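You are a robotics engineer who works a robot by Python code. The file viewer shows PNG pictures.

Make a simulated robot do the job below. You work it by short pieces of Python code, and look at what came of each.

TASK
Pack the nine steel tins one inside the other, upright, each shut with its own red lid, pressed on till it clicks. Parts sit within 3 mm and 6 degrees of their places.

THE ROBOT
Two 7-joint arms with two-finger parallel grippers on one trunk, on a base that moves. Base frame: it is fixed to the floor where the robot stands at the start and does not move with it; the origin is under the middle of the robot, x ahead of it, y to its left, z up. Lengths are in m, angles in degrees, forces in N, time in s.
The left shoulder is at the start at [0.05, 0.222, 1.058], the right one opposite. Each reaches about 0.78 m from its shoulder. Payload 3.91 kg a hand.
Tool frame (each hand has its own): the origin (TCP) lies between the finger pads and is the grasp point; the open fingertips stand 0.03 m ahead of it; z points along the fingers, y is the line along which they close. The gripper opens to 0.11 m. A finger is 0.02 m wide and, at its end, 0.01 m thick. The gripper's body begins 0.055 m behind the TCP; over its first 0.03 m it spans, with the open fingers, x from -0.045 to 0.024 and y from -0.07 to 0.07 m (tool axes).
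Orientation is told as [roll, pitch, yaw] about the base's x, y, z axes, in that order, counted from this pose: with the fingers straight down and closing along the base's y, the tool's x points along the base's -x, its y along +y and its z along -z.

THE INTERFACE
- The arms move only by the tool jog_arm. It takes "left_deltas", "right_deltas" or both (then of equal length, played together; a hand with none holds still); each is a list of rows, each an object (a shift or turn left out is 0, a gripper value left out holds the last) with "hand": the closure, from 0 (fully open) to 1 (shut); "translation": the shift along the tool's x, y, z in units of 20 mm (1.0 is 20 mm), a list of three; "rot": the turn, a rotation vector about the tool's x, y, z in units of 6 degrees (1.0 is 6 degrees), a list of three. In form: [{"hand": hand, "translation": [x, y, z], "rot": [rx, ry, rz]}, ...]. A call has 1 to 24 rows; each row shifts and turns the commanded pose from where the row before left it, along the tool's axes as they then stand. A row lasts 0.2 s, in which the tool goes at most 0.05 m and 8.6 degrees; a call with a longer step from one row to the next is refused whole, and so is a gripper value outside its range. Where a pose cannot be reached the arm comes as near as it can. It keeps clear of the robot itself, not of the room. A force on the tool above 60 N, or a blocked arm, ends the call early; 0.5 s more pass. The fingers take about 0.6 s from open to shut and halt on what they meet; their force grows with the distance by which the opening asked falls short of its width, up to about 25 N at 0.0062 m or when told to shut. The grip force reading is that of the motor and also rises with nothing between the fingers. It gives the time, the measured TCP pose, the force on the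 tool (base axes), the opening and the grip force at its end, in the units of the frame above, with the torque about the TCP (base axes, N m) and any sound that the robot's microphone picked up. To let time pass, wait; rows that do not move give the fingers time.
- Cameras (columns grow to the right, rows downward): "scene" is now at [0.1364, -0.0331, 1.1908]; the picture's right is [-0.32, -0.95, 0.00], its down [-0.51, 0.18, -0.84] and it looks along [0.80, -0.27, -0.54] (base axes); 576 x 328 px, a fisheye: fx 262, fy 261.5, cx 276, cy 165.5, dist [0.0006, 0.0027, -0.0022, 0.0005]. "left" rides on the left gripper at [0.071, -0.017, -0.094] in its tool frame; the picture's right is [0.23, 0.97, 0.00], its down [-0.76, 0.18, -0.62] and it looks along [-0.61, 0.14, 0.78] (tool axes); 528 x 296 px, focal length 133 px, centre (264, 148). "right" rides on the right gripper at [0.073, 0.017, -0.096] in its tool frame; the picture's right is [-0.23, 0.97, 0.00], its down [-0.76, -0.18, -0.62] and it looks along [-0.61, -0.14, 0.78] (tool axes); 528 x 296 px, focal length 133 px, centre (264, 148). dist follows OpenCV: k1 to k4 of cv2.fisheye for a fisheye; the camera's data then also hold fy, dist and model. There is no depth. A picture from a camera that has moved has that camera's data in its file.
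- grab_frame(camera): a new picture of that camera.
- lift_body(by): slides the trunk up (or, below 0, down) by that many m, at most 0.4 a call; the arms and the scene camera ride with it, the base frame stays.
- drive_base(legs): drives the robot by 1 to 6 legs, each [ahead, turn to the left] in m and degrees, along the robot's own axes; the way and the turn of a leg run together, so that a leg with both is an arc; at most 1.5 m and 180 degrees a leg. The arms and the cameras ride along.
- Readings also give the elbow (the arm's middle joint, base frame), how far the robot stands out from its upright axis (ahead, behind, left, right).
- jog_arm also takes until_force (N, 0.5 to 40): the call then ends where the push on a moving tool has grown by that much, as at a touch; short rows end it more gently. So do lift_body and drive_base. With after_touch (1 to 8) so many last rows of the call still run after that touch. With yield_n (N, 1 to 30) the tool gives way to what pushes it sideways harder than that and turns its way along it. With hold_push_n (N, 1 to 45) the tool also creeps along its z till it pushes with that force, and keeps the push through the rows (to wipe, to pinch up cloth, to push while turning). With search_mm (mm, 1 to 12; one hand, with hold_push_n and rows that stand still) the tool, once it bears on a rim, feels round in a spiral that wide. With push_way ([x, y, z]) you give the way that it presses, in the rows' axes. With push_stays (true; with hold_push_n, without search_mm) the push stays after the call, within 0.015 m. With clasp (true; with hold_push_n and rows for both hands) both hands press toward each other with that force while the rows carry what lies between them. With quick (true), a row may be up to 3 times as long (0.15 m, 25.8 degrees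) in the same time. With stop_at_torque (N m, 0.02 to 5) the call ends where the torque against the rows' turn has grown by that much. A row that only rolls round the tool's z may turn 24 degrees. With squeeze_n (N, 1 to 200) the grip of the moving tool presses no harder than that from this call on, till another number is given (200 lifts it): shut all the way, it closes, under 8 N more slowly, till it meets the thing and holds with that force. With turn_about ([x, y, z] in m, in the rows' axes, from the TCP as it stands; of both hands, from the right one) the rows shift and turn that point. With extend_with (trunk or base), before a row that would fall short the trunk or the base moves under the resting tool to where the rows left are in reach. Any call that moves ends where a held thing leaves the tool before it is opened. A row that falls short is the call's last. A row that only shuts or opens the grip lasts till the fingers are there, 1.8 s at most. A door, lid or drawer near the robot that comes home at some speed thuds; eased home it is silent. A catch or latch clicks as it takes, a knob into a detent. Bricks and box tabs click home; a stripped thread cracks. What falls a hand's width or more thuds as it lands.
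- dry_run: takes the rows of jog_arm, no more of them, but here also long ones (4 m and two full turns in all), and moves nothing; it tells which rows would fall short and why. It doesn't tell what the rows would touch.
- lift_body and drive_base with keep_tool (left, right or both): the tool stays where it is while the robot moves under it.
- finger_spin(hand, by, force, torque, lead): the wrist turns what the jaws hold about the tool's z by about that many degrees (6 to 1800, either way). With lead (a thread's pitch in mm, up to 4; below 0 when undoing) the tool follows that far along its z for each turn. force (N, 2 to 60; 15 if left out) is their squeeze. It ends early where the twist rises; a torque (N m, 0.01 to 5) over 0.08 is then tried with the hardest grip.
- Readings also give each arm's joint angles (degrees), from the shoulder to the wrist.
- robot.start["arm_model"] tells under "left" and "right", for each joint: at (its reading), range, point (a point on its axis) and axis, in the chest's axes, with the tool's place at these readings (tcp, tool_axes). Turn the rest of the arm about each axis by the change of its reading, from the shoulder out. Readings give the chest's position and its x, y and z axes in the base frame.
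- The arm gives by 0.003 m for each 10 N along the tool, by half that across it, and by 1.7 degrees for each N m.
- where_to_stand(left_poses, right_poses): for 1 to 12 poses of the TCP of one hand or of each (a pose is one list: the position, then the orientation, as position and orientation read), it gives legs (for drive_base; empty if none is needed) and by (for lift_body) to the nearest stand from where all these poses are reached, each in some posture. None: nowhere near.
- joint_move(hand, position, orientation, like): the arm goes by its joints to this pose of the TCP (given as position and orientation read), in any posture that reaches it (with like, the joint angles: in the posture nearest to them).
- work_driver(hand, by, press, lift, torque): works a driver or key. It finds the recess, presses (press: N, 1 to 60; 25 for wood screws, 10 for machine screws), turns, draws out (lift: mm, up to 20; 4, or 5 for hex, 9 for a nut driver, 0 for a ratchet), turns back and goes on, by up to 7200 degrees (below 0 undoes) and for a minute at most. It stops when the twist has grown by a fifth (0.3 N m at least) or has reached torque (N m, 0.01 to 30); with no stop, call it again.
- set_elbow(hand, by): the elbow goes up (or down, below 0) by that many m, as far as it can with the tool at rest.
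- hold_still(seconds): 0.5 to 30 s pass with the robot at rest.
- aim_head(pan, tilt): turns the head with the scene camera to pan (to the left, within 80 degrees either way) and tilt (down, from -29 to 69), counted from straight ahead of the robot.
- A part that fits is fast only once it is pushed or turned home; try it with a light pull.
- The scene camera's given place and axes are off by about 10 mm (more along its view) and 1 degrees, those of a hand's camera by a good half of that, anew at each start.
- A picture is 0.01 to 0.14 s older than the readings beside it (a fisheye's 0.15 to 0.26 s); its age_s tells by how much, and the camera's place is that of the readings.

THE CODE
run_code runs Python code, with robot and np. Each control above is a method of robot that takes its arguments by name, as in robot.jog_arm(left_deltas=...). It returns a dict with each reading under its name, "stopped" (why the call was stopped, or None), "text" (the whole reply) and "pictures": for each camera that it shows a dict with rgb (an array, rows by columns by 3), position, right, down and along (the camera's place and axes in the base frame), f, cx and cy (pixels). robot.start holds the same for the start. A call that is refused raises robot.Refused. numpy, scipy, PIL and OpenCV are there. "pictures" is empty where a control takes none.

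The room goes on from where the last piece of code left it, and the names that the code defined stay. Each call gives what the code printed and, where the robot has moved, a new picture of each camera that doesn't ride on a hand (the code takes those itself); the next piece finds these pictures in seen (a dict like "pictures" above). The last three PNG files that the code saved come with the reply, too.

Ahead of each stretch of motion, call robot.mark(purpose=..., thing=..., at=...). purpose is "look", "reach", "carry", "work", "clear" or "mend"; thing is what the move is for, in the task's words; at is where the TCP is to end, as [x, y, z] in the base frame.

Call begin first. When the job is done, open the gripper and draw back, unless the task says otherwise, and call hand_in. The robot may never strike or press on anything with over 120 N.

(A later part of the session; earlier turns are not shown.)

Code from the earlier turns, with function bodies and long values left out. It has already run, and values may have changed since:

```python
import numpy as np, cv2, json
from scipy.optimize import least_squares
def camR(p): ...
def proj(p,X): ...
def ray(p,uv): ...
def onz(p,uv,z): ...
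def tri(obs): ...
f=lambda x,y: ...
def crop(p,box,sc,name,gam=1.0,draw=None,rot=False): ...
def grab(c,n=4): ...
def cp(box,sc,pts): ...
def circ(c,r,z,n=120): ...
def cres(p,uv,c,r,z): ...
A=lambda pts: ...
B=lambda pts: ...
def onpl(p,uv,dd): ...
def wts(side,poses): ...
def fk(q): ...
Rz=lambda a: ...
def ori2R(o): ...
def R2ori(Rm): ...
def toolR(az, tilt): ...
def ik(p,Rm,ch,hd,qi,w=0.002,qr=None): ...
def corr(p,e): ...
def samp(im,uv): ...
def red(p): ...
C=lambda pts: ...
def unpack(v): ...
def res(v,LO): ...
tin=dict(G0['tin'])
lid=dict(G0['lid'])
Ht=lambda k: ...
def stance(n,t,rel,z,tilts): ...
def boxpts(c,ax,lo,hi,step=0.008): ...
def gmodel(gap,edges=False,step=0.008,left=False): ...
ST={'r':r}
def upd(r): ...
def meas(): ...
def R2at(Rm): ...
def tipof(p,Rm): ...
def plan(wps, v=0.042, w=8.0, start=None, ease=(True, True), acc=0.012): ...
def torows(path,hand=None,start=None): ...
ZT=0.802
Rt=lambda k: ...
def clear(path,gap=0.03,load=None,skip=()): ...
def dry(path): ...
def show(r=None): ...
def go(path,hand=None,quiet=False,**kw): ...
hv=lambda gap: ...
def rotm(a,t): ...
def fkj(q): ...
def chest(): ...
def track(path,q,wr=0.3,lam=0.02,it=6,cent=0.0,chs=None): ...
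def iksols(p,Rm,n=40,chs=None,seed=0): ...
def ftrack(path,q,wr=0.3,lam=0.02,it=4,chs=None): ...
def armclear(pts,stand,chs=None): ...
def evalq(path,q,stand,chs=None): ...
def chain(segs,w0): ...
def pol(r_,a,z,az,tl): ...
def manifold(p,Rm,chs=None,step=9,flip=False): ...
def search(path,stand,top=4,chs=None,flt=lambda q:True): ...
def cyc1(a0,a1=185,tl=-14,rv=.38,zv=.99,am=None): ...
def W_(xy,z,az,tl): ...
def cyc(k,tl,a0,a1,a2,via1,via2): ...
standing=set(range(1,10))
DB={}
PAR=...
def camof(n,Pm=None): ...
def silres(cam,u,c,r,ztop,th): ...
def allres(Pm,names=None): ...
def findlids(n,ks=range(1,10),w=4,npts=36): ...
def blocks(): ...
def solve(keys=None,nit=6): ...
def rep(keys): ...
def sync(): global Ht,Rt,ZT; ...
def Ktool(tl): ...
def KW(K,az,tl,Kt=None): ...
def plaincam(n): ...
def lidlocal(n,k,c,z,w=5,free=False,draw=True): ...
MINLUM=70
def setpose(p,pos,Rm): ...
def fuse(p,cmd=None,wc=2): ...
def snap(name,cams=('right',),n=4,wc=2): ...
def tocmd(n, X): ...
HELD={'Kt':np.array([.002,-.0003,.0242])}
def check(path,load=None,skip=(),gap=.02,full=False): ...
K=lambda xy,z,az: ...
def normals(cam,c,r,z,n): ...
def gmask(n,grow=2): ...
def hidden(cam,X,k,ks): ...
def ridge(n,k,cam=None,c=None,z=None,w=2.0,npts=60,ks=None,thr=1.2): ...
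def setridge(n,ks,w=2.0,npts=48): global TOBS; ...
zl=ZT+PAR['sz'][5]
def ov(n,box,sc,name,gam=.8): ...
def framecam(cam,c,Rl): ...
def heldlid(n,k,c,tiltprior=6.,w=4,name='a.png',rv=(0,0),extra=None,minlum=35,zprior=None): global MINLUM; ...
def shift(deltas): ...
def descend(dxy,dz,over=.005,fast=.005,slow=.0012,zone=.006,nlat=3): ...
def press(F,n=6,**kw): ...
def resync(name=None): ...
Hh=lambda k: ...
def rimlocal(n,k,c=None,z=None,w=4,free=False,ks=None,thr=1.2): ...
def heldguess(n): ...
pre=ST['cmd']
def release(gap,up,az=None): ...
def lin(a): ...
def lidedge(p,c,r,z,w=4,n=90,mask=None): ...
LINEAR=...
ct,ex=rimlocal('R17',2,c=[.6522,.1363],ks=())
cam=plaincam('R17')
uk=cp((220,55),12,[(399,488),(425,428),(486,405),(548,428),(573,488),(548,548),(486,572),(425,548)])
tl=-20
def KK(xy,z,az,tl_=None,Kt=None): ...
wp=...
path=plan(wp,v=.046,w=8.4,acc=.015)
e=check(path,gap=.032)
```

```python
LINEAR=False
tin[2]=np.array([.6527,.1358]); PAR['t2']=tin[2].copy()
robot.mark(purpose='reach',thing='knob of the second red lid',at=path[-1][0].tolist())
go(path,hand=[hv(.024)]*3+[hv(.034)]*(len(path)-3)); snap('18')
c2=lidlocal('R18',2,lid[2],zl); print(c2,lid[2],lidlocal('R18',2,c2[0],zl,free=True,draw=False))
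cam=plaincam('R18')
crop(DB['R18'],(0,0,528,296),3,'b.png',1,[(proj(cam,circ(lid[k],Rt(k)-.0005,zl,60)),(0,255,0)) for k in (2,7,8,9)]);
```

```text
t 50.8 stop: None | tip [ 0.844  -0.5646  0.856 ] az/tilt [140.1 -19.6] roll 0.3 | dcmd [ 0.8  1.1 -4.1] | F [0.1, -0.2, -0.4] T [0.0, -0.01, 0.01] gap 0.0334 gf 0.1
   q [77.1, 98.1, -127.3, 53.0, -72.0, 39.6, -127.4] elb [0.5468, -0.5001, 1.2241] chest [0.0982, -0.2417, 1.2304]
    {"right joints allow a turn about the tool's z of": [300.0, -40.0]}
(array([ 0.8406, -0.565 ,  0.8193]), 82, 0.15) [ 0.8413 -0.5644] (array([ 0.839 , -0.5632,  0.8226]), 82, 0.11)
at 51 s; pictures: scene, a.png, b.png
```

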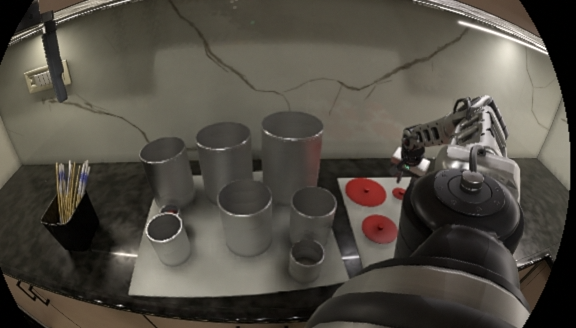

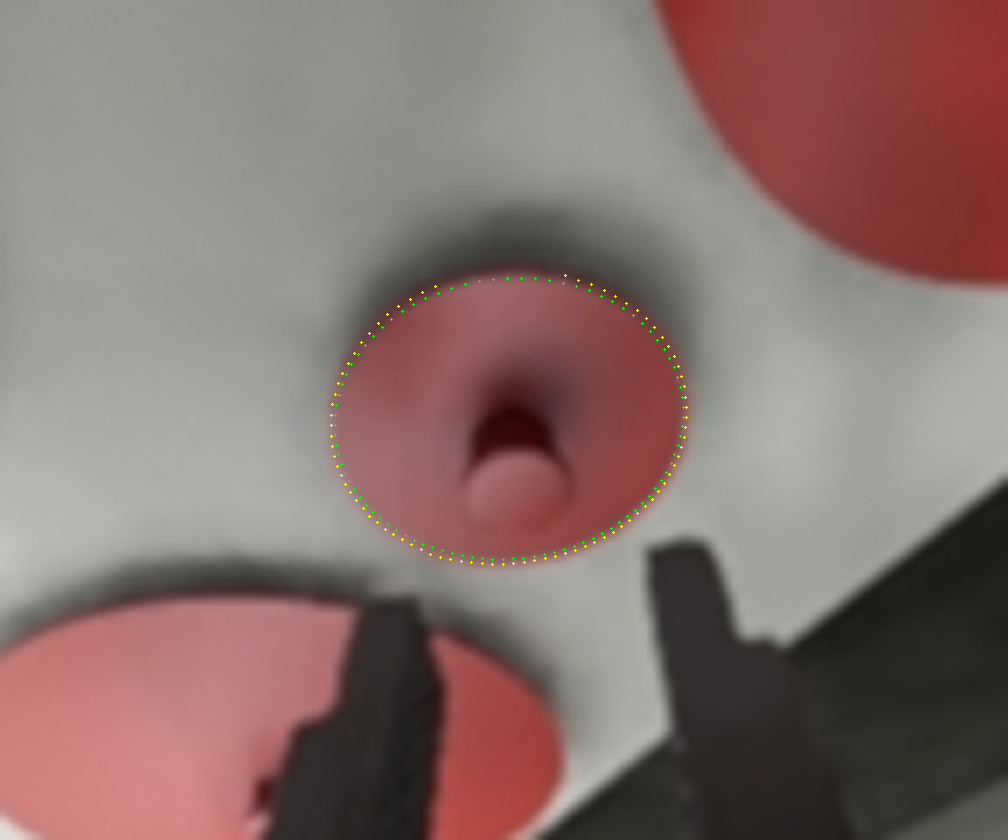

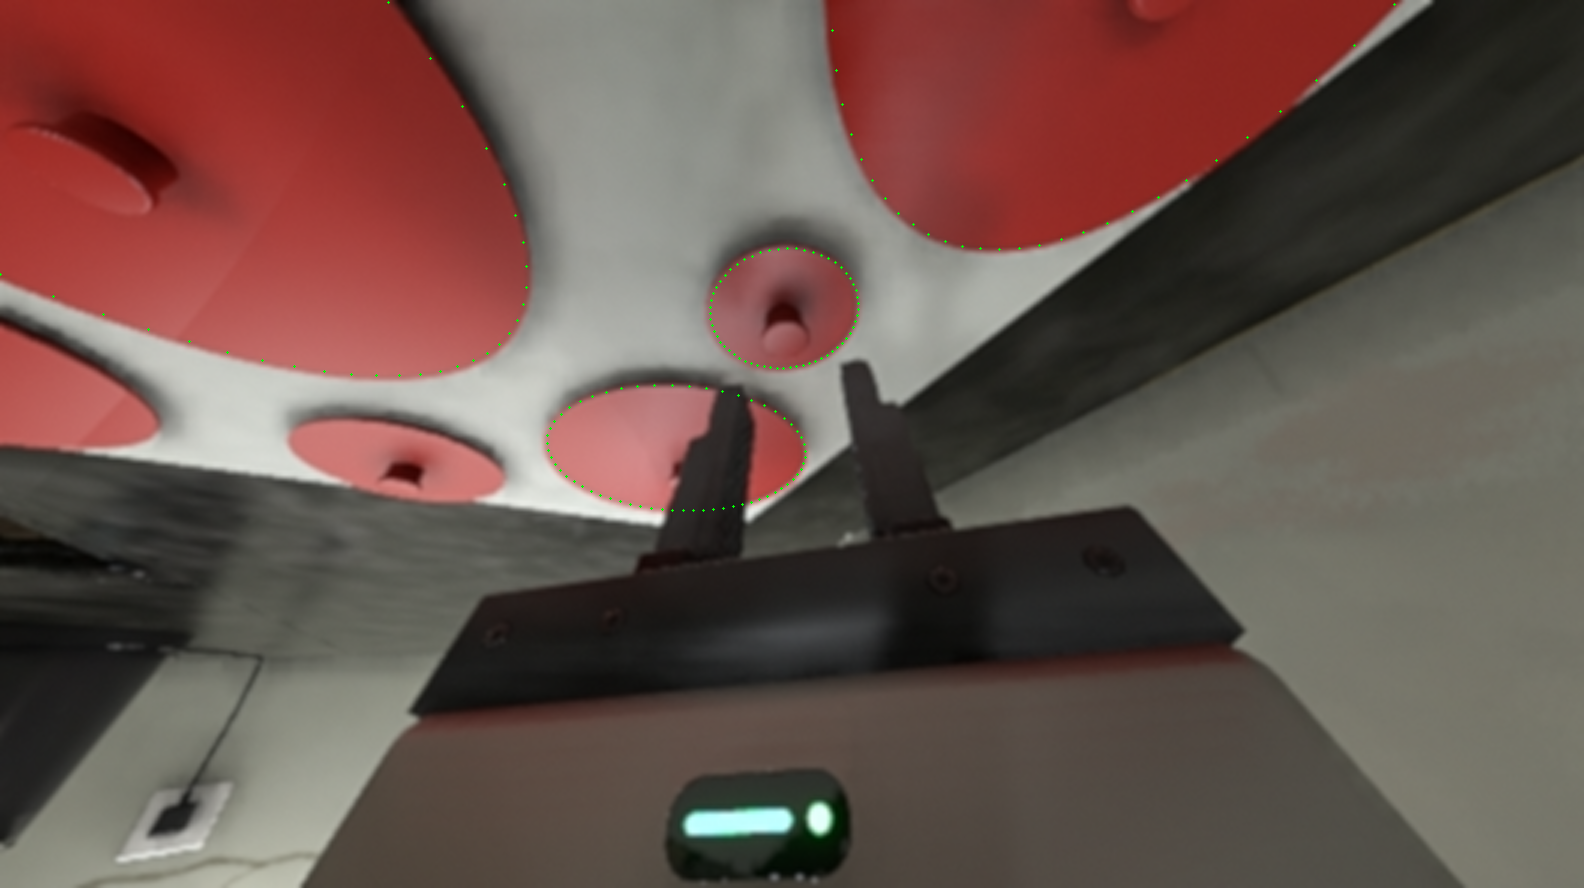

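```python
def snap(name,cams=('right',),n=4,wc=0):
    for c_ in cams:
        p=grab(c_,n); p['tcp']=meas(); p['gap']=ST['r']['right_finger_gap']; p['cam']=c_[0]; DB[c_[0].upper()+name]=p
        if c_=='right': fuse(p,ST['cmd'],wc)
setpose(DB['R18'],*DB['R18']['raw'])
PAR['iR18']=np.zeros(6); findlids('R18',(2,4,6,7,8,9),w=3,npts=72)
PAR['iR17']=np.zeros(6); setridge('R17',(2,),w=2,npts=60)
sd=solve(); sync(); zl=ZT+PAR['sz'][5]; rep(['r','zt','sz','bead','l2','iR18','iR17','t2','t3']); print(zl,DB['R18']['raw'][0]-ST['cmd'][0])
def truepose(n):
    cam=camof(n); pc=plaincam(n); Rd=camR(cam)@camR(pc).T; p_,R_=DB[n]['tcp']; return cam['position']+Rd@(p_-pc['position']),Rd@R_
pt,Rt_=truepose('R18'); print(pt-ST['cmd'][0], R2at(Rt_))
Kw=np.r_[lid[2],zl+.0105]; dK=Kw-(pt+Rt_@Ktool(-20)); print(dK,Ktool(-20))
```

```text
rms 0.37 n 4095 it 2
r [-0.0026 -0.003  -0.0005 -0.0045  0.0078 -0.0024  0.0731 -0.3173 -0.0005] +- [0.0003 0.0002 0.0004 0.0016 0.0011 0.0009 0.1598 0.2223 0.0009]
zt [0.8155] +- [0.001]
sz [0.0225 0.008  0.0277 0.0253 0.0225 0.0034 0.0011] +- [0.0003 0.     0.0009 0.0001 0.0001 0.0008 0.0002]
bead [0.0021] +- [0.0003]
l2 [ 0.8404 -0.5643] +- [0.0006 0.0006]
iR18 [-0.0005  0.0004 -0.0004  0.001  -0.0006  0.    ] +- [0.0005 0.0005 0.0005 0.0012 0.0011 0.001 ]
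iR17 [ 0.0007  0.0002 -0.0003 -0.0001  0.0004  0.0001] +- [0.0006 0.0006 0.0007 0.0015 0.0015 0.0015]
t2 [0.6525 0.1368] +- [0.0008 0.0007]
t3 [ 0.5451 -0.2371] +- [0.0006 0.0006]
0.8189424457541815 [ 0.0016  0.0002 -0.0036]
[ 0.001  -0.     -0.0033] (np.float64(140.08863355197096), np.float64(-19.60267009512653))
[-0.0019 -0.0001 -0.032 ] [0.0008 0.     0.0248]
at 51 s; pictures: none, as the robot has not moved
```

```python
def grasp(dK,thing):
    D=-dK[2]; fr=[.16,.38,.60,.78,.91,1.0]
    path=shift([np.r_[dK[:2]*min(1,(i+1)/3),-D*x] for i,x in enumerate(fr)])
    robot.mark(purpose='reach',thing=thing,at=path[-1][0].tolist())
    rows=torows(path)+[{'hand':1.0}]
    r=upd(robot.jog_arm(right_deltas=rows,until_force=9))
    ST['cmd']=path[-1][:2] if not r['stopped'] else meas(); show(); return r
r=grasp(dK+[0,0,.0005],'knob of the second red lid')
HELD['Kt']=Ktool(-20); snap('19')
v=heldlid('R19',2,heldguess('R19')); 
c=lidlocal('R19',2,lid[2],.8195,draw=False); p_,R_=DB['R19']['tcp']; print(c,R_.T@(c[0]+[0,0,.0105]-p_))
```

```text
t 53.1 stop: None | tip [ 0.8422 -0.565   0.8246] az/tilt [140.1 -19.6] roll 0.3 | dcmd [ 0.9  0.8 -4. ] | F [-0.7, -0.9, -0.6] T [0.03, -0.01, -0.02] gap 0.0163 gf 25.7
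   q [73.9, 91.0, -139.4, 48.3, -53.2, 31.7, -133.7] elb [0.5672, -0.4738, 1.2118] chest [0.0982, -0.2417, 1.2304]
    {"right joints allow a turn about the tool's z of": [300.0, -40.0]}
R19 lid c [ 0.8401 -0.5639  0.8209] +- [0.0001 0.0002 0.0002] tilt xy [-1.2 -0.5] +- [0.3 0.3] n 76 rms 0.12 K in tool [ 0.0005 -0.0002  0.0232]
(array([ 0.841 , -0.565 ,  0.8195]), 49, 0.22) [-0.0005 -0.0006  0.025 ]
at 53 s; pictures: scene, a.png
```

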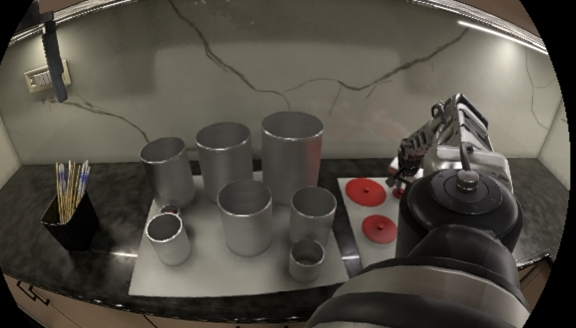

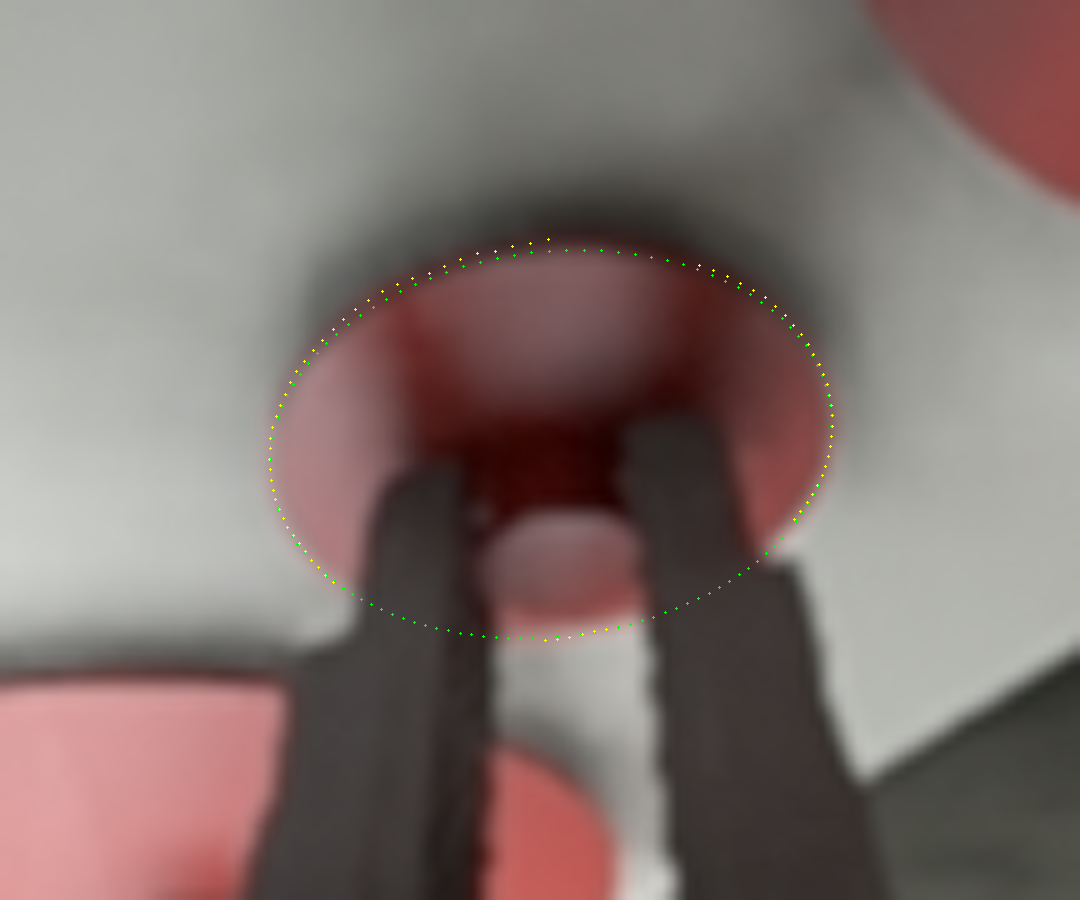

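```python
HELD['Kt']=np.array([0,-.0003,.0243]); tl=-19.7
K=lambda xy,z,az:KW((xy[0],xy[1],z),az,tl,HELD['Kt'])
wp=[K(lid[2]+[-.01,.008],.89,141),(.70,-.38,1.0,150,tl),(.62,-.10,1.025,168,tl),K(tin[2]+[-.015,-.02],1.0,178),K(tin[2],.95,180),K(tin[2],Ht(2)+.012+.04,180)]
path=plan(wp,v=.047,w=8.4,acc=.015); e=check(path,load=(Rt(2),.012))
p2=chain([[K(tin[2],Ht(2)+.012,180)]],wp[-1]); print(clear(p2,.02,skip=(2,)))
cl=clear(path,.02,(Rt(2),.012))
if len(path)<=24 and min([v[0] for k,v in cl.items() if k not in('tin2','table')]+[1])>.015 and 'every' in dry(path):
    robot.mark(purpose='carry',thing='second red lid to the second tin',at=path[-1][0].tolist())
    go(path); snap('20',('right','scene'))
    ct,ex=rimlocal('R20',2,ks=(4,)); rimlocal('R20',4)
    v=heldlid('R20',2,heldguess('R20'),extra=ex); print(heldguess('R20'),DB['R20']['raw'][0]-ST['cmd'][0])
    crop(DB['R20'],(215,50,315,150),10,'b.png',.7,ex)
```

```text
n 23 err 0.0001 marg 9.3 (15, 6) arm 0.120 ('tin6', 22) qend [73, 25, -79, 55, -125, 84, -91] dq 13.0 | {'tin4': (0.028, 'load', 21), 'tin7': (0.022, 'load', 21), 'table': (0.026, 'fin2', 0)} | every row is in reach
{'tin4': (0.023, 'fin2', 1), 'tin7': (0.033, 'body', 1)}
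t 58.1 stop: None | tip [0.6536 0.1387 0.9143] az/tilt [179.9 -19.6] roll 0.3 | dcmd [-0.8  1.5 -0.9] | F [-0.8, -0.3, -0.6] T [0.01, 0.0, 0.02] gap 0.0163 gf 25.1
   q [73.3, 24.2, -78.8, 53.9, -124.4, 83.4, -91.1] elb [0.5449, -0.1464, 1.1554] chest [0.0982, -0.2416, 1.2302]
    {"right joints allow a turn about the tool's z of": [280.0, -80.0]}
R20 rim 2 [0.6519 0.1366 0.8681] +- [0.0005 0.0003] n 28 rms 0.39
R20 rim 4 [0.557  0.0987 0.9188] +- [0.0005 0.0004] n 43 rms 0.79
R20 lid c [0.6508 0.139  0.9097] +- [0.0002 0.0001 0.0002] tilt xy [-0.9 -1.4] +- [0.3 0.4] n 65 rms 0.22 K in tool [ 0.0009 -0.      0.023 ]
[0.6518 0.1388 0.9087] [-0.0007  0.002  -0.0013]
at 58 s; pictures: scene, a.png, b.png
```

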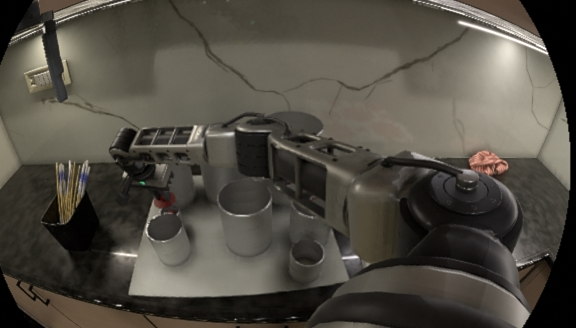

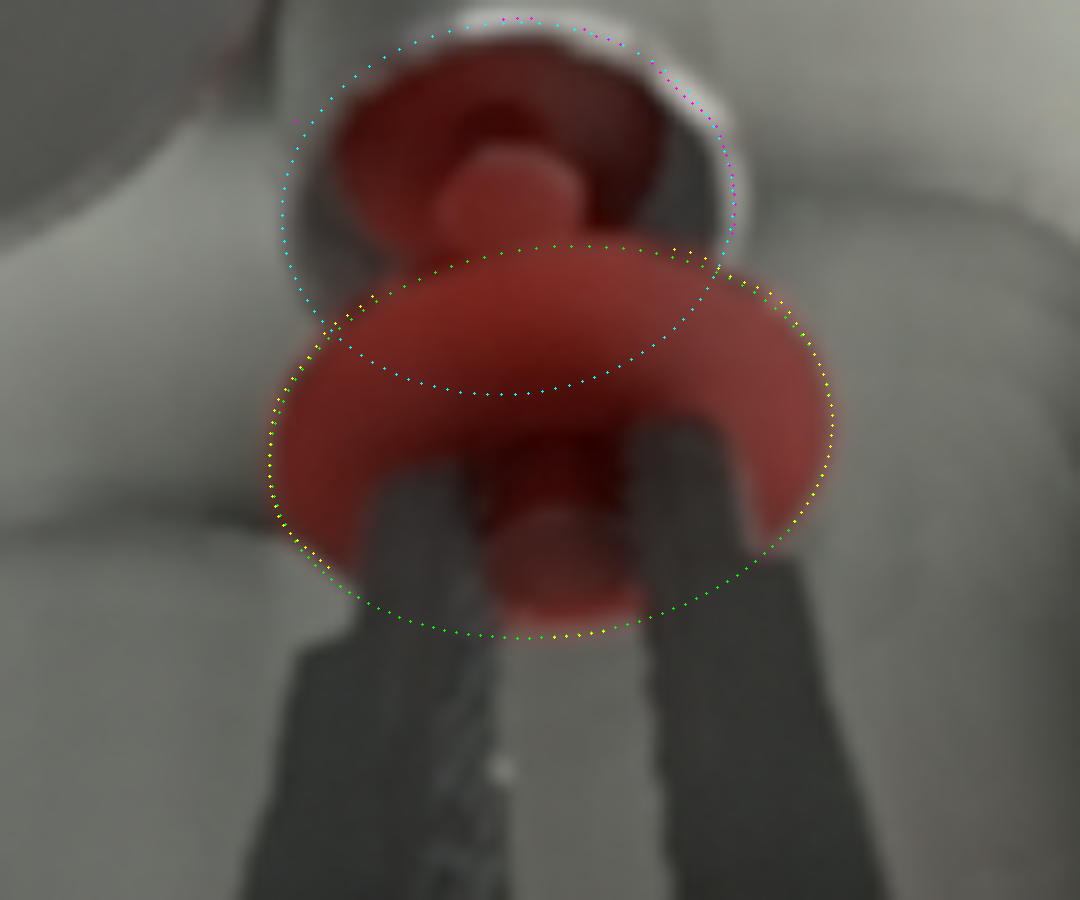

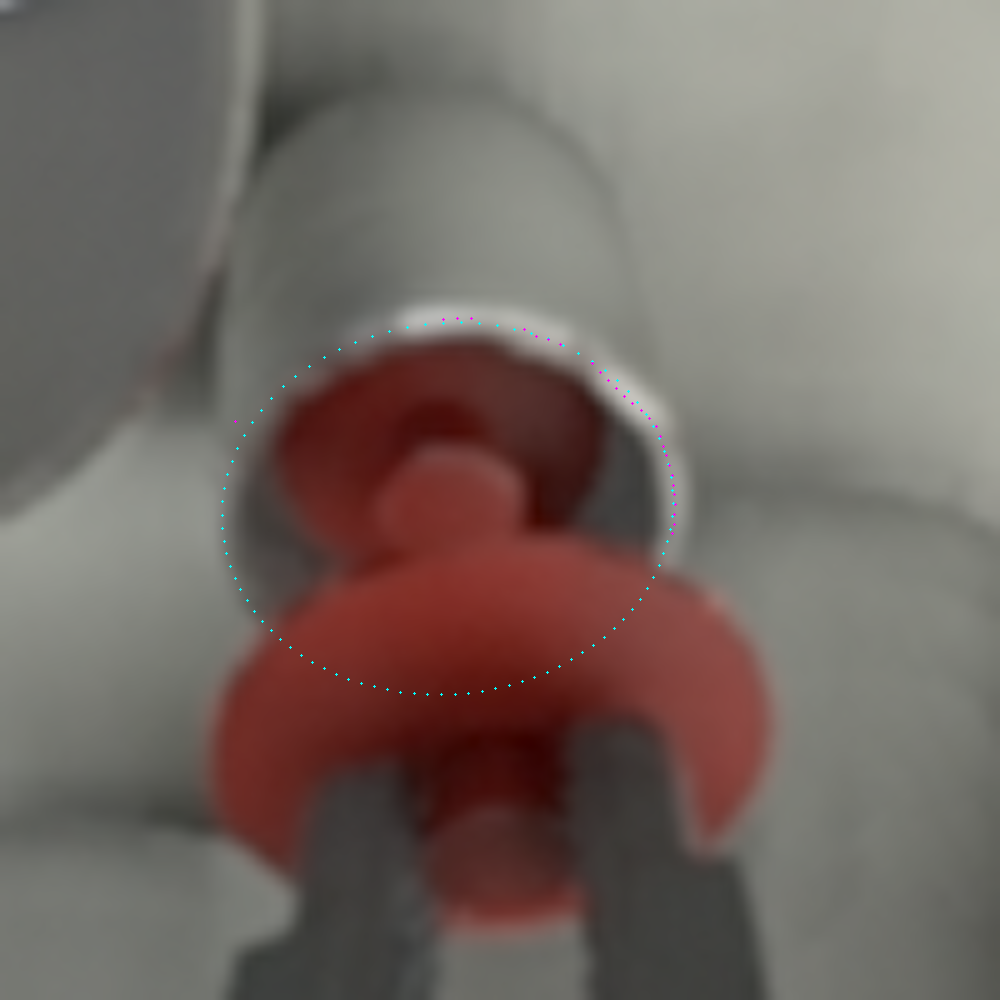

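```python
def setlid(dxy,D,k,F=20):
    zs=[];z=0;st=.003
    while z<D-.0005-1e-9:
        z=min(z+min(st,max(.0015,(D-.0005-z)*.55)),D-.0005); zs.append(z); st=.005
    path=shift([np.r_[np.array(dxy)*min(1,(i+1)/3),-z] for i,z in enumerate(zs)])
    robot.mark(purpose='carry',thing='red lid %d onto tin %d'%(k,k),at=path[-1][0].tolist())
    z0=meas()[0][2]; r=go(path,until_force=5); keep=path[-1]
    print('down %.4f of %.4f'%(z0-meas()[0][2],D))
    if z0-meas()[0][2]<D-.006: print('EARLY TOUCH'); return r
    ST['cmd']=keep[:2]
    robot.mark(purpose='work',thing='press red lid %d home'%k,at=(keep[0]-[0,0,.001]).tolist())
    r=press(F); ST['cmd']=(np.r_[keep[0][:2],meas()[0][2]-.0003*r['right_contact_force'][2]],keep[1]); print('total down %.4f'%(z0-meas()[0][2])); return r
def pull(k,up=.026):
    robot.mark(purpose='work',thing='light pull on red lid %d'%k,at=(ST['cmd'][0]+[0,0,up]).tolist())
    path=shift([[0,0,z*up] for z in(.17,.40,.65,.87,1,1,1)]); r=go(path); return r
r=setlid([.0007,-.0021],.0385,2)
if r.get('heard')=='snap':
    r=pull(2); snap('21',('right','scene')); print(DB['R21']['raw'][0]-ST['cmd'][0]); v=heldlid('R21',2,heldguess('R21'))
```

```text
t 60.4 stop: None | tip [0.655  0.1358 0.8768] az/tilt [179.9 -19.4] roll 0.4 | dcmd [-0.   0.6 -0.4] | F [-0.5, 0.3, 0.3] T [-0.01, -0.01, 0.04] gap 0.0163 gf 25.0
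   q [70.2, 22.9, -79.9, 50.3, -125.3, 78.7, -91.2] elb [0.5365, -0.143, 1.141] chest [0.0982, -0.2417, 1.2302]
    {"right joints allow a turn about the tool's z of": [280.0, -80.0]}
down 0.0375 of 0.0385
t 61.9 stop: None | tip [0.6547 0.1362 0.8743] az/tilt [179.8 -20.1] roll 0.6 | dcmd [0. 0. 0.] | F [-1.5, -2.7, 20.2] T [-0.16, -0.11, -0.01] gap 0.0163 gf 24.9
   q [70.0, 22.3, -80.1, 49.4, -125.8, 78.0, -91.2] elb [0.5352, -0.1416, 1.1349] chest [0.0958, -0.2441, 1.231]
    {'left_mean force': [-0.13, -0.25, -0.12], 'right_mean force': [-0.55, -2.35, 14.94], "right joints allow a turn about the tool's z of": [270.0, -80.0], 'heard': 'snap'}
moved [-0.6  0.4 -2.6]

total down 0.0401
t 63.4 stop: None | tip [0.655  0.1352 0.8884] az/tilt [179.9 -19.5] roll 0.3 | dcmd [-0.   0.1 -5.7] | F [0.8, 0.3, -0.9] T [-0.03, 0.01, 0.03] gap 0.0163 gf 24.9
   q [71.3, 23.7, -79.9, 52.0, -124.7, 80.2, -91.0] elb [0.5409, -0.1459, 1.1432] chest [0.0978, -0.2425, 1.2303]
    {'left_mean force': [0.72, -0.14, -0.08], 'right_mean force': [0.27, 0.06, -0.76], "right joints allow a turn about the tool's z of": [280.0, -80.0]}
[ 0.0013  0.0006 -0.0053]
R21 lid c [0.6537 0.1355 0.8848] +- [0.0002 0.0001 0.0002] tilt xy [-1.6 -0.6] +- [0.3 0.3] n 78 rms 0.12 K in tool [0.0005 0.0001 0.023 ]
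at 63 s; pictures: scene, a.png
```

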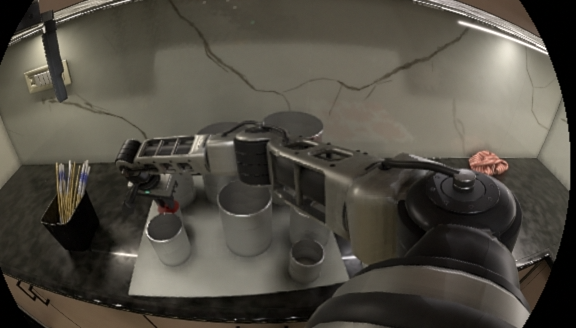

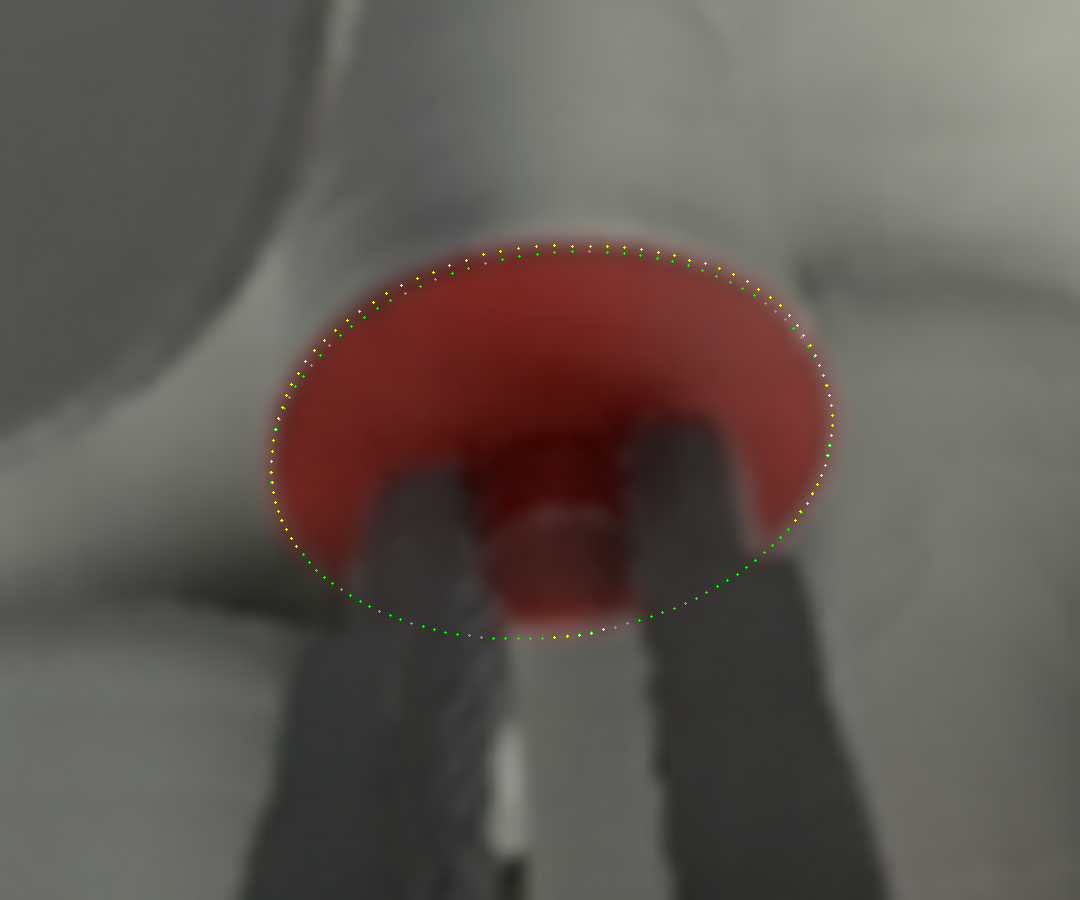

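```python
def zsync(n):
    ST['cmd']=(np.r_[ST['cmd'][0][:2],DB[n]['raw'][0][2]],ST['cmd'][1])
zsync('R21'); standing.discard(2); HELD['Kt']=np.array([.0002,-.0001,.0238])
zK=Ht(3)+.012+Hh(2)+.002+.0105; tl=-19.9
cands={}
for a2 in(105,120):
  cands['over6_%d'%a2]=[K(tin[2]+[-.004,-.015],.97,178),(.63,.04,1.045,165,tl),(.60,-.10,1.05,140,tl),K(tin[3]+[.008,.03],1.01,a2+4),K(tin[3],zK,a2)]
  cands['front_%d'%a2]=[K(tin[2]+[-.004,-.01],.965,176),(.58,.05,1.005,150,tl),(.52,-.08,.99,a2+10,tl),K(tin[3]+[-.008,.04],zK+.01,a2+2),K(tin[3],zK,a2)]
for nm,wp in cands.items():
    path=plan(wp,v=.036,w=7,acc=.010); print(nm); e=check(path,load=(Rt(2),Hh(2)+.008))
    p2=chain([[K(tin[3],Ht(2)+.015,wp[-1][3])],[K(tin[3],.96,wp[-1][3])]],wp[-1]); e2=evalq(p2,e['q1'],standing); print('   then',e2['err'],e2['marg'],e2['mj'],e2['ac'],e2['q1'],clear(p2,.024,skip=(3,)))
```

```text
over6_105
n 19 err 0.0001 marg 0.0 (9, 6) arm 0.110 ('tin6', 0) qend [71, 87, -84, 133, -100, 101, 0] dq 8.0 | {'tin3': (0.011, 'load', 18), 'tin4': (0.017, 'load', 3), 'tin5': (0.023, 'load', 15), 'tin6': (0.004, 'load', 13), 'tin7': (0.023, 'load', 0)} | every row is in reach
   then 0.0 10.6 (0, 4) (np.float64(0.089), 'tin6', 3) [70, 86, -86, 133, -102, 99, 0] {'tin5': (0.021, 'body', 3), 'tin6': (0.015, 'cam', 3)}
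front_105
n 19 err 0.0001 marg 0.0 (8, 6) arm 0.110 ('tin6', 0) qend [64, 87, -77, 133, -100, 102, 0] dq 11.0 | {'tin3': (0.011, 'load', 18), 'tin4': (0.01, 'load', 3), 'tin5': (0.025, 'load', 18), 'tin6': (0.018, 'load', 12), 'tin7': (0.023, 'load', 0)} | every row is in reach
   then 0.0 10.6 (0, 4) (np.float64(0.089), 'tin6', 3) [63, 86, -78, 133, -102, 100, 0] {'tin5': (0.021, 'body', 3), 'tin6': (0.015, 'cam', 3)}
over6_120
n 18 err 0.0001 marg 0.0 (8, 6) arm 0.110 ('tin6', 0) qend [69, 87, -83, 137, -105, 101, -12] dq 9.0 | {'tin3': (0.011, 'load', 17), 'tin4': (0.017, 'load', 3), 'tin5': (0.023, 'load', 14), 'tin6': (0.004, 'load', 12), 'tin7': (0.023, 'load', 0)} | every row is in reach
   then 0.0 6.7 (0, 4) (np.float64(0.099), 'tin6', 3) [68, 87, -85, 137, -107, 99, -11] {'tin5': (0.026, 'body', 3), 'tin6': (0.025, 'body', 3)}
front_120
n 18 err 0.0001 marg 0.0 (8, 6) arm 0.110 ('tin6', 0) qend [63, 87, -77, 137, -105, 101, -12] dq 11.0 | {'tin3': (0.011, 'load', 17), 'tin4': (0.009, 'load', 4), 'tin5': (0.025, 'load', 17), 'tin6': (0.018, 'load', 11), 'tin7': (0.023, 'load', 0)} | every row is in reach
   then 0.0 6.7 (0, 4) (np.float64(0.099), 'tin6', 3) [62, 87, -78, 137, -107, 99, -11] {'tin5': (0.026, 'body', 3), 'tin6': (0.025, 'body', 3)}
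at 63 s; pictures: scene
```

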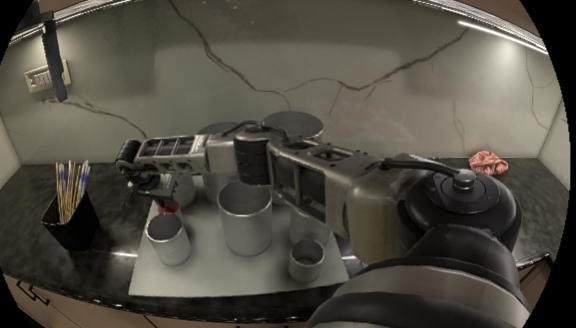

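```python
wp=[K(tin[2]+[-.002,-.006],.975,177),K(tin[2]+[-.03,-.04],1.025,168),(.555,.02,1.02,148,tl),(.505,-.09,.995,130,tl),K(tin[3]+[-.016,.035],zK+.012,121),K(tin[3],zK,118)]
path=plan(wp,v=.034,w=7,acc=.009); e=check(path,load=(Rt(2),Hh(2)+.008)); cl=clear(path,.02,(Rt(2),Hh(2)+.008))
if len(path)<=24 and min([v[0] for k,v in cl.items() if k not in('tin3','table')]+[1])>.019 and 'every' in dry(path):
    robot.mark(purpose='carry',thing='shut second tin into the third tin',at=path[-1][0].tolist())
    go(path); snap('22',('right','scene'))
    ct,ex=rimlocal('R22',3,ks=())
    v=heldlid('R22',2,heldguess('R22'),name=None); print(heldguess('R22'),DB['R22']['raw'][0]-ST['cmd'][0])
    crop(DB['R22'],(205,50,325,160),9,'a.png',.7,ex)
    crop(DB['S22'],(250,170,370,290),8,'b.png',.8)
```

```text
n 20 err 0.0001 marg 0.0 (8, 6) arm 0.109 ('tin6', 0) qend [66, 87, -80, 137, -104, 101, -10] dq 11.0 | {'tin3': (0.011, 'load', 19), 'tin4': (0.023, 'load', 4), 'tin5': (0.025, 'load', 19), 'tin6': (0.03, 'load', 10), 'tin7': (0.022, 'load', 0)} | every row is in reach
t 67.8 stop: None | tip [ 0.5458 -0.2395  0.9641] az/tilt [118.3 -19.4] roll -0.2 | dcmd [-0.2 -0.6 -1.5] | F [0.2, 0.1, -1.5] T [-0.03, -0.01, 0.04] gap 0.0163 gf 24.8
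   q [85.3, 87.5, -101.0, 136.6, -105.1, 98.6, -10.5] elb [0.5818, -0.453, 1.2291] chest [0.0971, -0.2416, 1.2349]
    {"right joints allow a turn about the tool's z of": [180.0, -160.0]}
R22 rim 3 [ 0.5444 -0.2373  0.8934] +- [0.0004 0.0004] n 52 rms 0.68
R22 lid c [ 0.545  -0.237   0.9592] +- [0.0001 0.0002 0.0002] tilt xy [-0.4 -0.4] +- [0.5 0.3] n 72 rms 0.21 K in tool [0.0013 0.     0.0234]
[ 0.5454 -0.238   0.9591] [ 0.0004 -0.001  -0.0018]
at 68 s; pictures: scene, a.png, b.png
```

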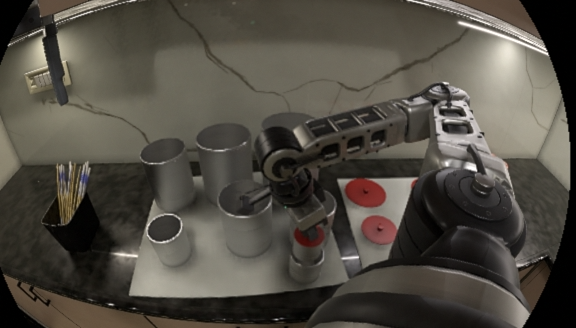

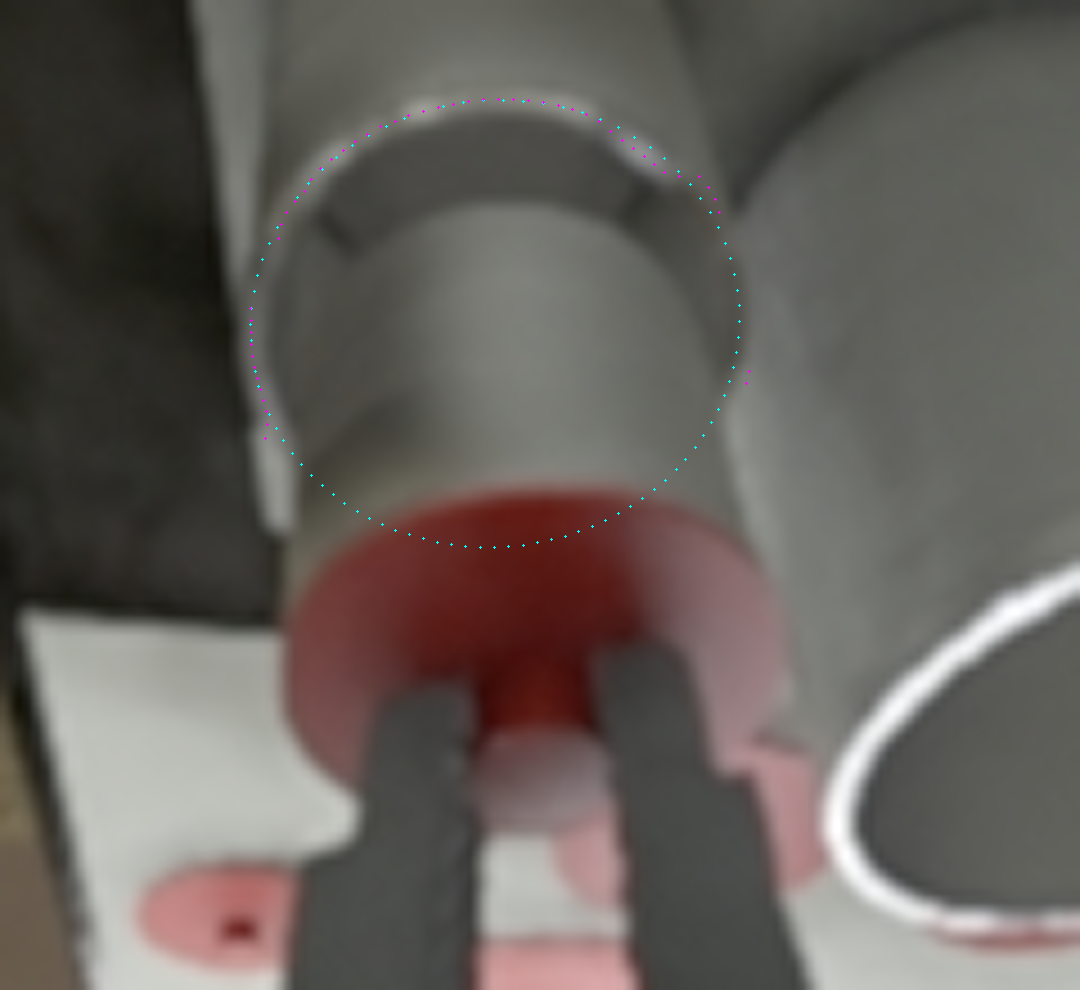

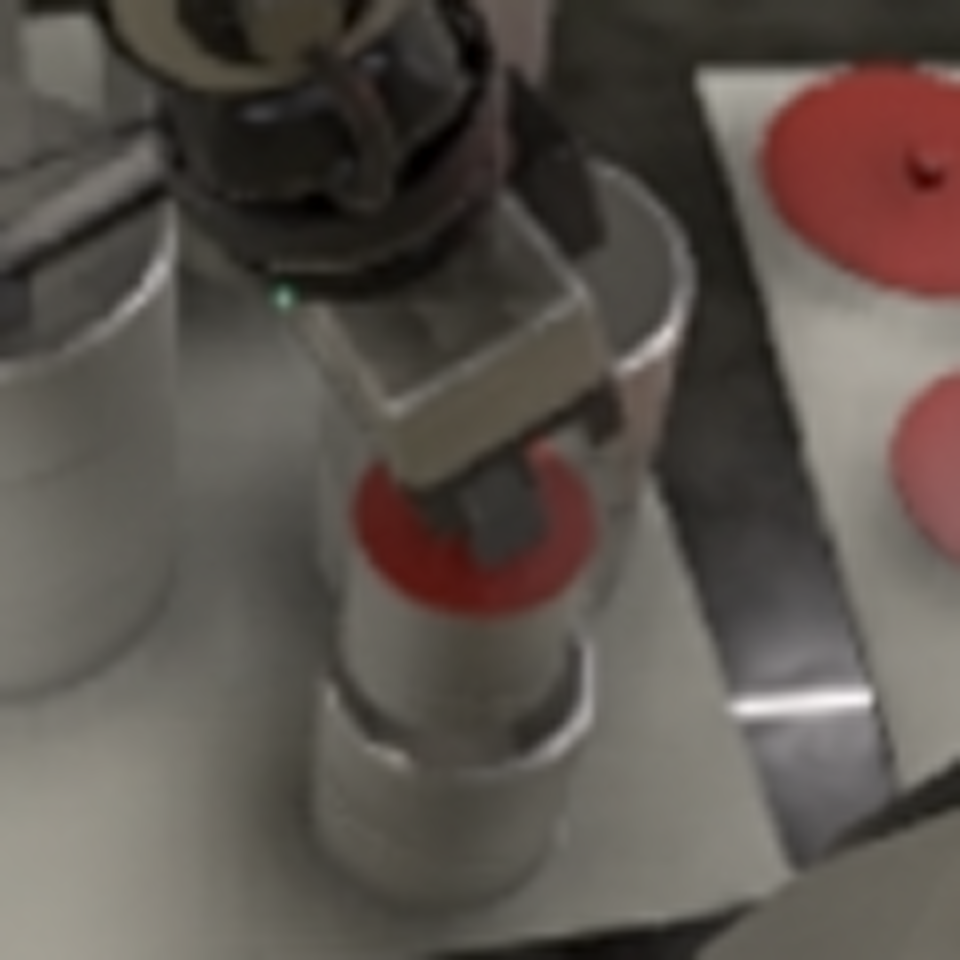

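```python
def lower(dxy,D,thing,uf=3.5):
    n=int(np.ceil(D/.005)); path=shift([np.r_[np.array(dxy)*min(1,(i+1)/2),-D*(i+1)/n] for i in range(n)])
    robot.mark(purpose='carry',thing=thing,at=(path[-1][0]-[0,0,.02]).tolist()); return go(path,until_force=uf)
r=lower([-.0007,.0002],.065,'shut second tin into the third tin'); snap('23',('right','scene'))
ct,ex=rimlocal('R23',3,ks=()); v=heldlid('R23',2,heldguess('R23'),extra=ex); print(heldguess('R23'))
def scenecheck(n,k,zlid,c=None,name='b.png'):
    global MINLUM
    cam=plaincam(n); c=tin[k+1] if c is None else c; r=PAR['sz'][4]+PAR['sz'][1]*(k-1); MINLUM=25
    u=lidedge(cam,c,r,zlid,w=3,n=60); MINLUM=70
    s_=least_squares(lambda v:silres(cam,u,v[:2],v[2],zlid,.001),[*c,r],loss='soft_l1',f_scale=.3,x_scale=.01); print('scene lid',s_.x,len(u))
    ct,ex=rimlocal(n,k+1,c=c,w=2.5,ks=()); U=ex[0][0]; m=U.mean(0); h=int(np.ptp(U,axis=0).max()*.75)
    crop(DB[n],(int(m[0]-h),int(m[1]-h),int(m[0]+h),int(m[1]+h)),int(450/h),name,.8,ex+[(u,(255,255,0)),(proj(cam,circ(s_.x,s_.x[2],zlid,60)),(0,255,0))])
scenecheck('S23',2,heldguess('R23')[2])
```

```text
t 70.8 stop: None | tip [ 0.5464 -0.2397  0.8989] az/tilt [118.4 -19.5] roll -0.1 | dcmd [ 1.  -1.  -1.7] | F [-0.5, -0.2, -0.3] T [0.03, 0.01, 0.0] gap 0.0163 gf 25.1
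   q [76.4, 83.0, -106.5, 131.4, -114.6, 88.5, -7.3] elb [0.5886, -0.4319, 1.2145] chest [0.0972, -0.2415, 1.235]
    {"right joints allow a turn about the tool's z of": [180.0, -160.0]}
R23 rim 3 [ 0.5444 -0.2383  0.8934] +- [0.0002 0.0002] n 75 rms 0.38
R23 lid c [ 0.5441 -0.2354  0.8969] +- [0.0001 0.0002 0.0002] tilt xy [0.  1.6] +- [0.5 0.5] n 51 rms 0.11 K in tool [0.0016 0.0002 0.0208]
[ 0.5452 -0.2375  0.8945]
scene lid [ 0.547  -0.2367  0.0309] 39
S23 rim 3 [ 0.5436 -0.2365  0.8934] +- [0.0006 0.0006] n 46 rms 0.48
at 71 s; pictures: scene, a.png, b.png
```

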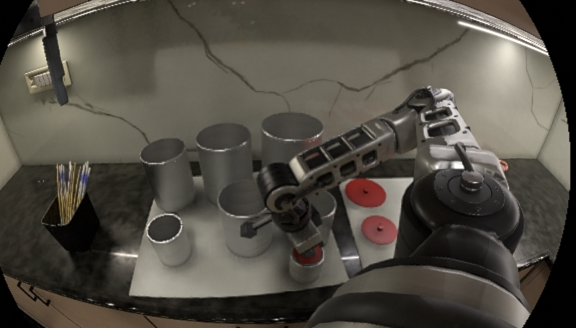

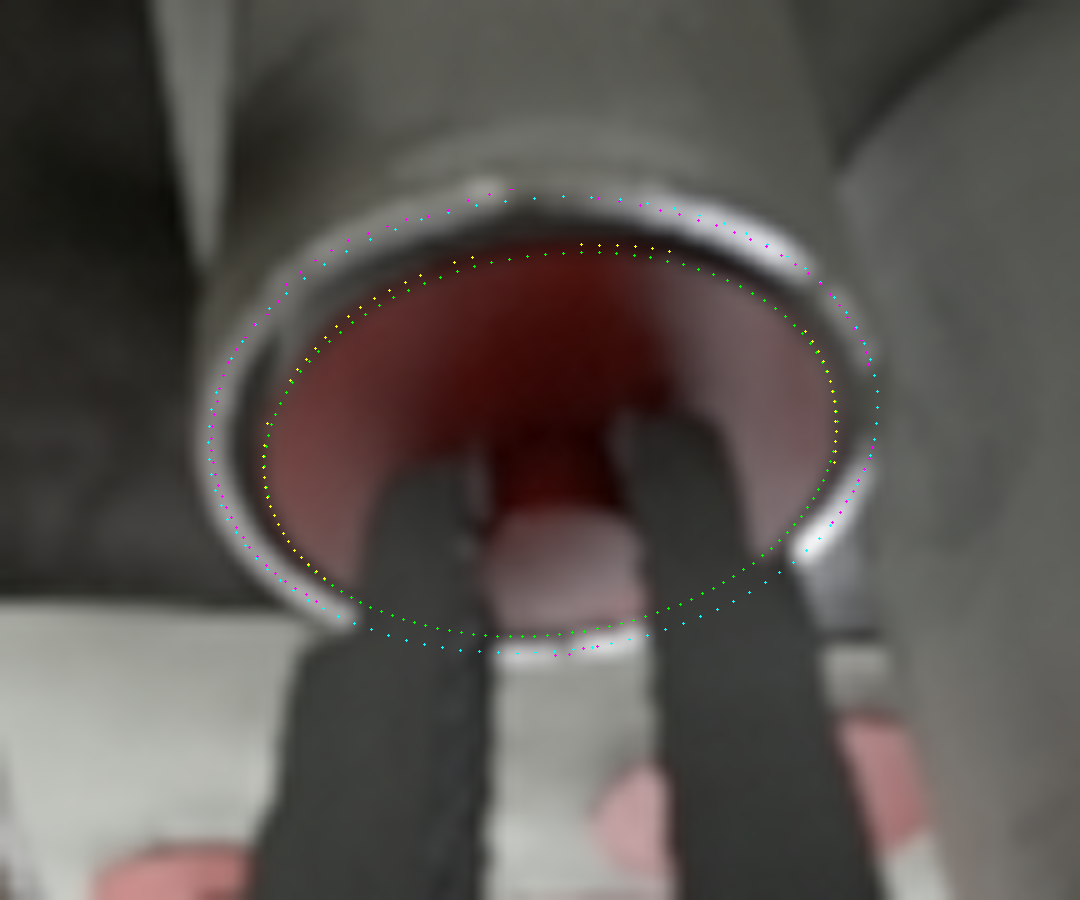

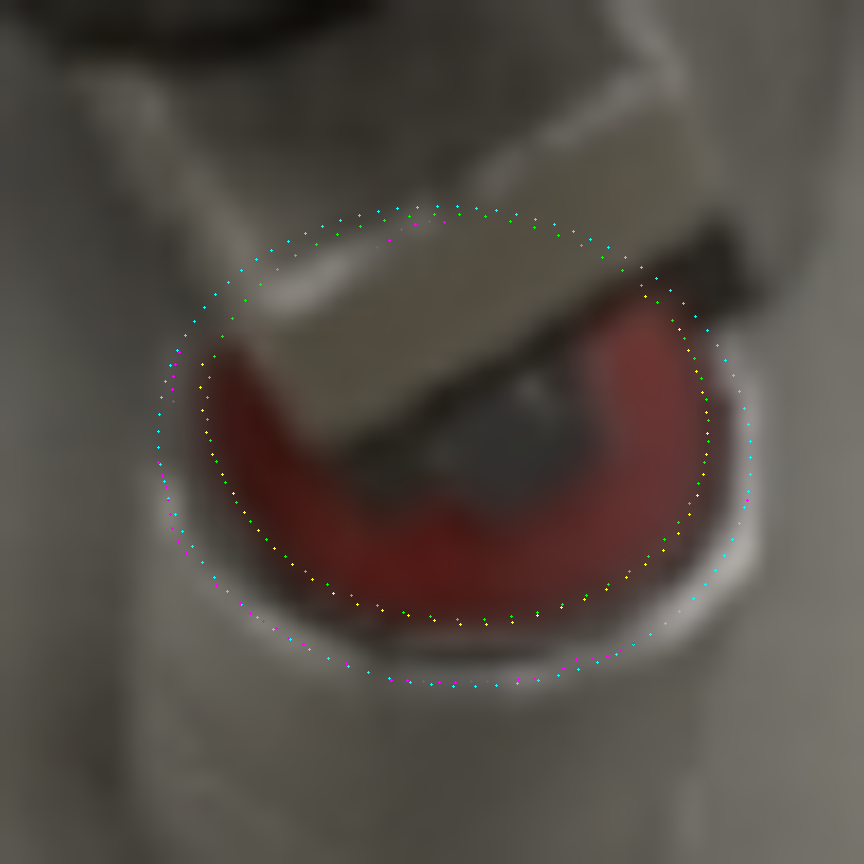

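```python
def setdown(dxy,D,thing,up=.075,gap=.026,uf=3.0):
    pre=ST['cmd']; z0=meas()[0][2]
    path=descend(dxy,D,over=.008,slow=.0012,zone=.003,nlat=2)
    robot.mark(purpose='carry',thing=thing,at=(pre[0]+[*dxy,-D]).tolist())
    r=go(path,until_force=uf); dn=z0-meas()[0][2]; print('down %.4f of %.4f'%(dn,D))
    ST['cmd']=(np.r_[pre[0][:2]+dxy,pre[0][2]-dn],pre[1])
    if not r['stopped'] or abs(dn-D)>.005: print('CHECK'); return False
    robot.mark(purpose='clear',thing=thing,at=(ST['cmd'][0]+[0,0,up]).tolist()); release(gap,up); return True
if setdown(np.array([-.0015,.0006]),.0222,'shut second tin in the third tin',gap=.027):
    snap('24',('right','scene')); ct,ex=rimlocal('R24',3,ks=()); zl2=ZT+.0035+Hh(2)+.002
    v=heldlid('R24',2,[*ct[:2],zl2],tiltprior=.1,zprior=1e-5,name=None)
    cam=plaincam('R24'); crop(DB['R24'],(210,45,320,145),10,'a.png',.7,ex+[(proj(cam,circ(ct,.0305,zl2,60)),(0,255,0)),(proj(cam,circ(ct,.0095,zl2+.012,30)),(255,255,0))])
    cam=plaincam('S24'); cs,ex=rimlocal('S24',3,w=2,ks=()); crop(DB['S24'],(280,230,335,285),16,'b.png',.7,ex+[(proj(cam,circ(cs,.0305,zl2,60)),(0,255,0)),(proj(cam,circ(cs,.0095,zl2+.012,30)),(255,255,0))])
```

```text
t 72.7 stop: stopped in row 7 (right hand): the force on the tool changed by as much as was asked; the commanded pose now lies on the row's line, as far along as the tool got | tip [ 0.5448 -0.2374  0.8791] az/tilt [118.4 -19.5] roll -0.1 | dcmd [0. 0. 0.] | F [0.2, 0.4, -0.3] T [-0.02, -0.06, -0.03] gap 0.0163 gf 24.7
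   q [73.7, 80.7, -107.8, 129.5, -117.1, 85.8, -5.6] elb [0.5923, -0.4227, 1.2081] chest [0.0971, -0.2415, 1.2349]
    {"right joints allow a turn about the tool's z of": [170.0, -160.0], 'stopped in row 7 (right hand)': "the force on the tool changed by as much as was asked; the commanded pose now lies on the row's line, as far along as the tool got"}
down 0.0198 of 0.0222
t 75.1 stop: None | tip [ 0.5441 -0.237   0.9527] az/tilt [118.1 -19.3] roll -0.1 | dcmd [ 0.3  1.1 -3.1] | F [0.2, 0.8, -0.4] T [-0.02, -0.01, -0.01] gap 0.0274 gf 0.1
   q [80.9, 86.3, -99.1, 136.0, -106.7, 97.2, -9.1] elb [0.5829, -0.4422, 1.2224] chest [0.0971, -0.2415, 1.2349]
    {"right joints allow a turn about the tool's z of": [180.0, -160.0]}
R24 rim 3 [ 0.5441 -0.2365  0.8934] +- [0.0003 0.0002] n 99 rms 0.43
R24 lid c [ 0.5436 -0.246   0.8741] +- [0.0011 0.0013 0.    ] tilt xy [-0.  0.] +- [0.1 0.1] n 6 rms 0.02 K in tool [ 0.0148 -0.0048  0.0966]
S24 rim 3 [ 0.5443 -0.2369  0.8934] +- [0.0003 0.0002] n 82 rms 0.20
at 75 s; pictures: scene, a.png, b.png
```

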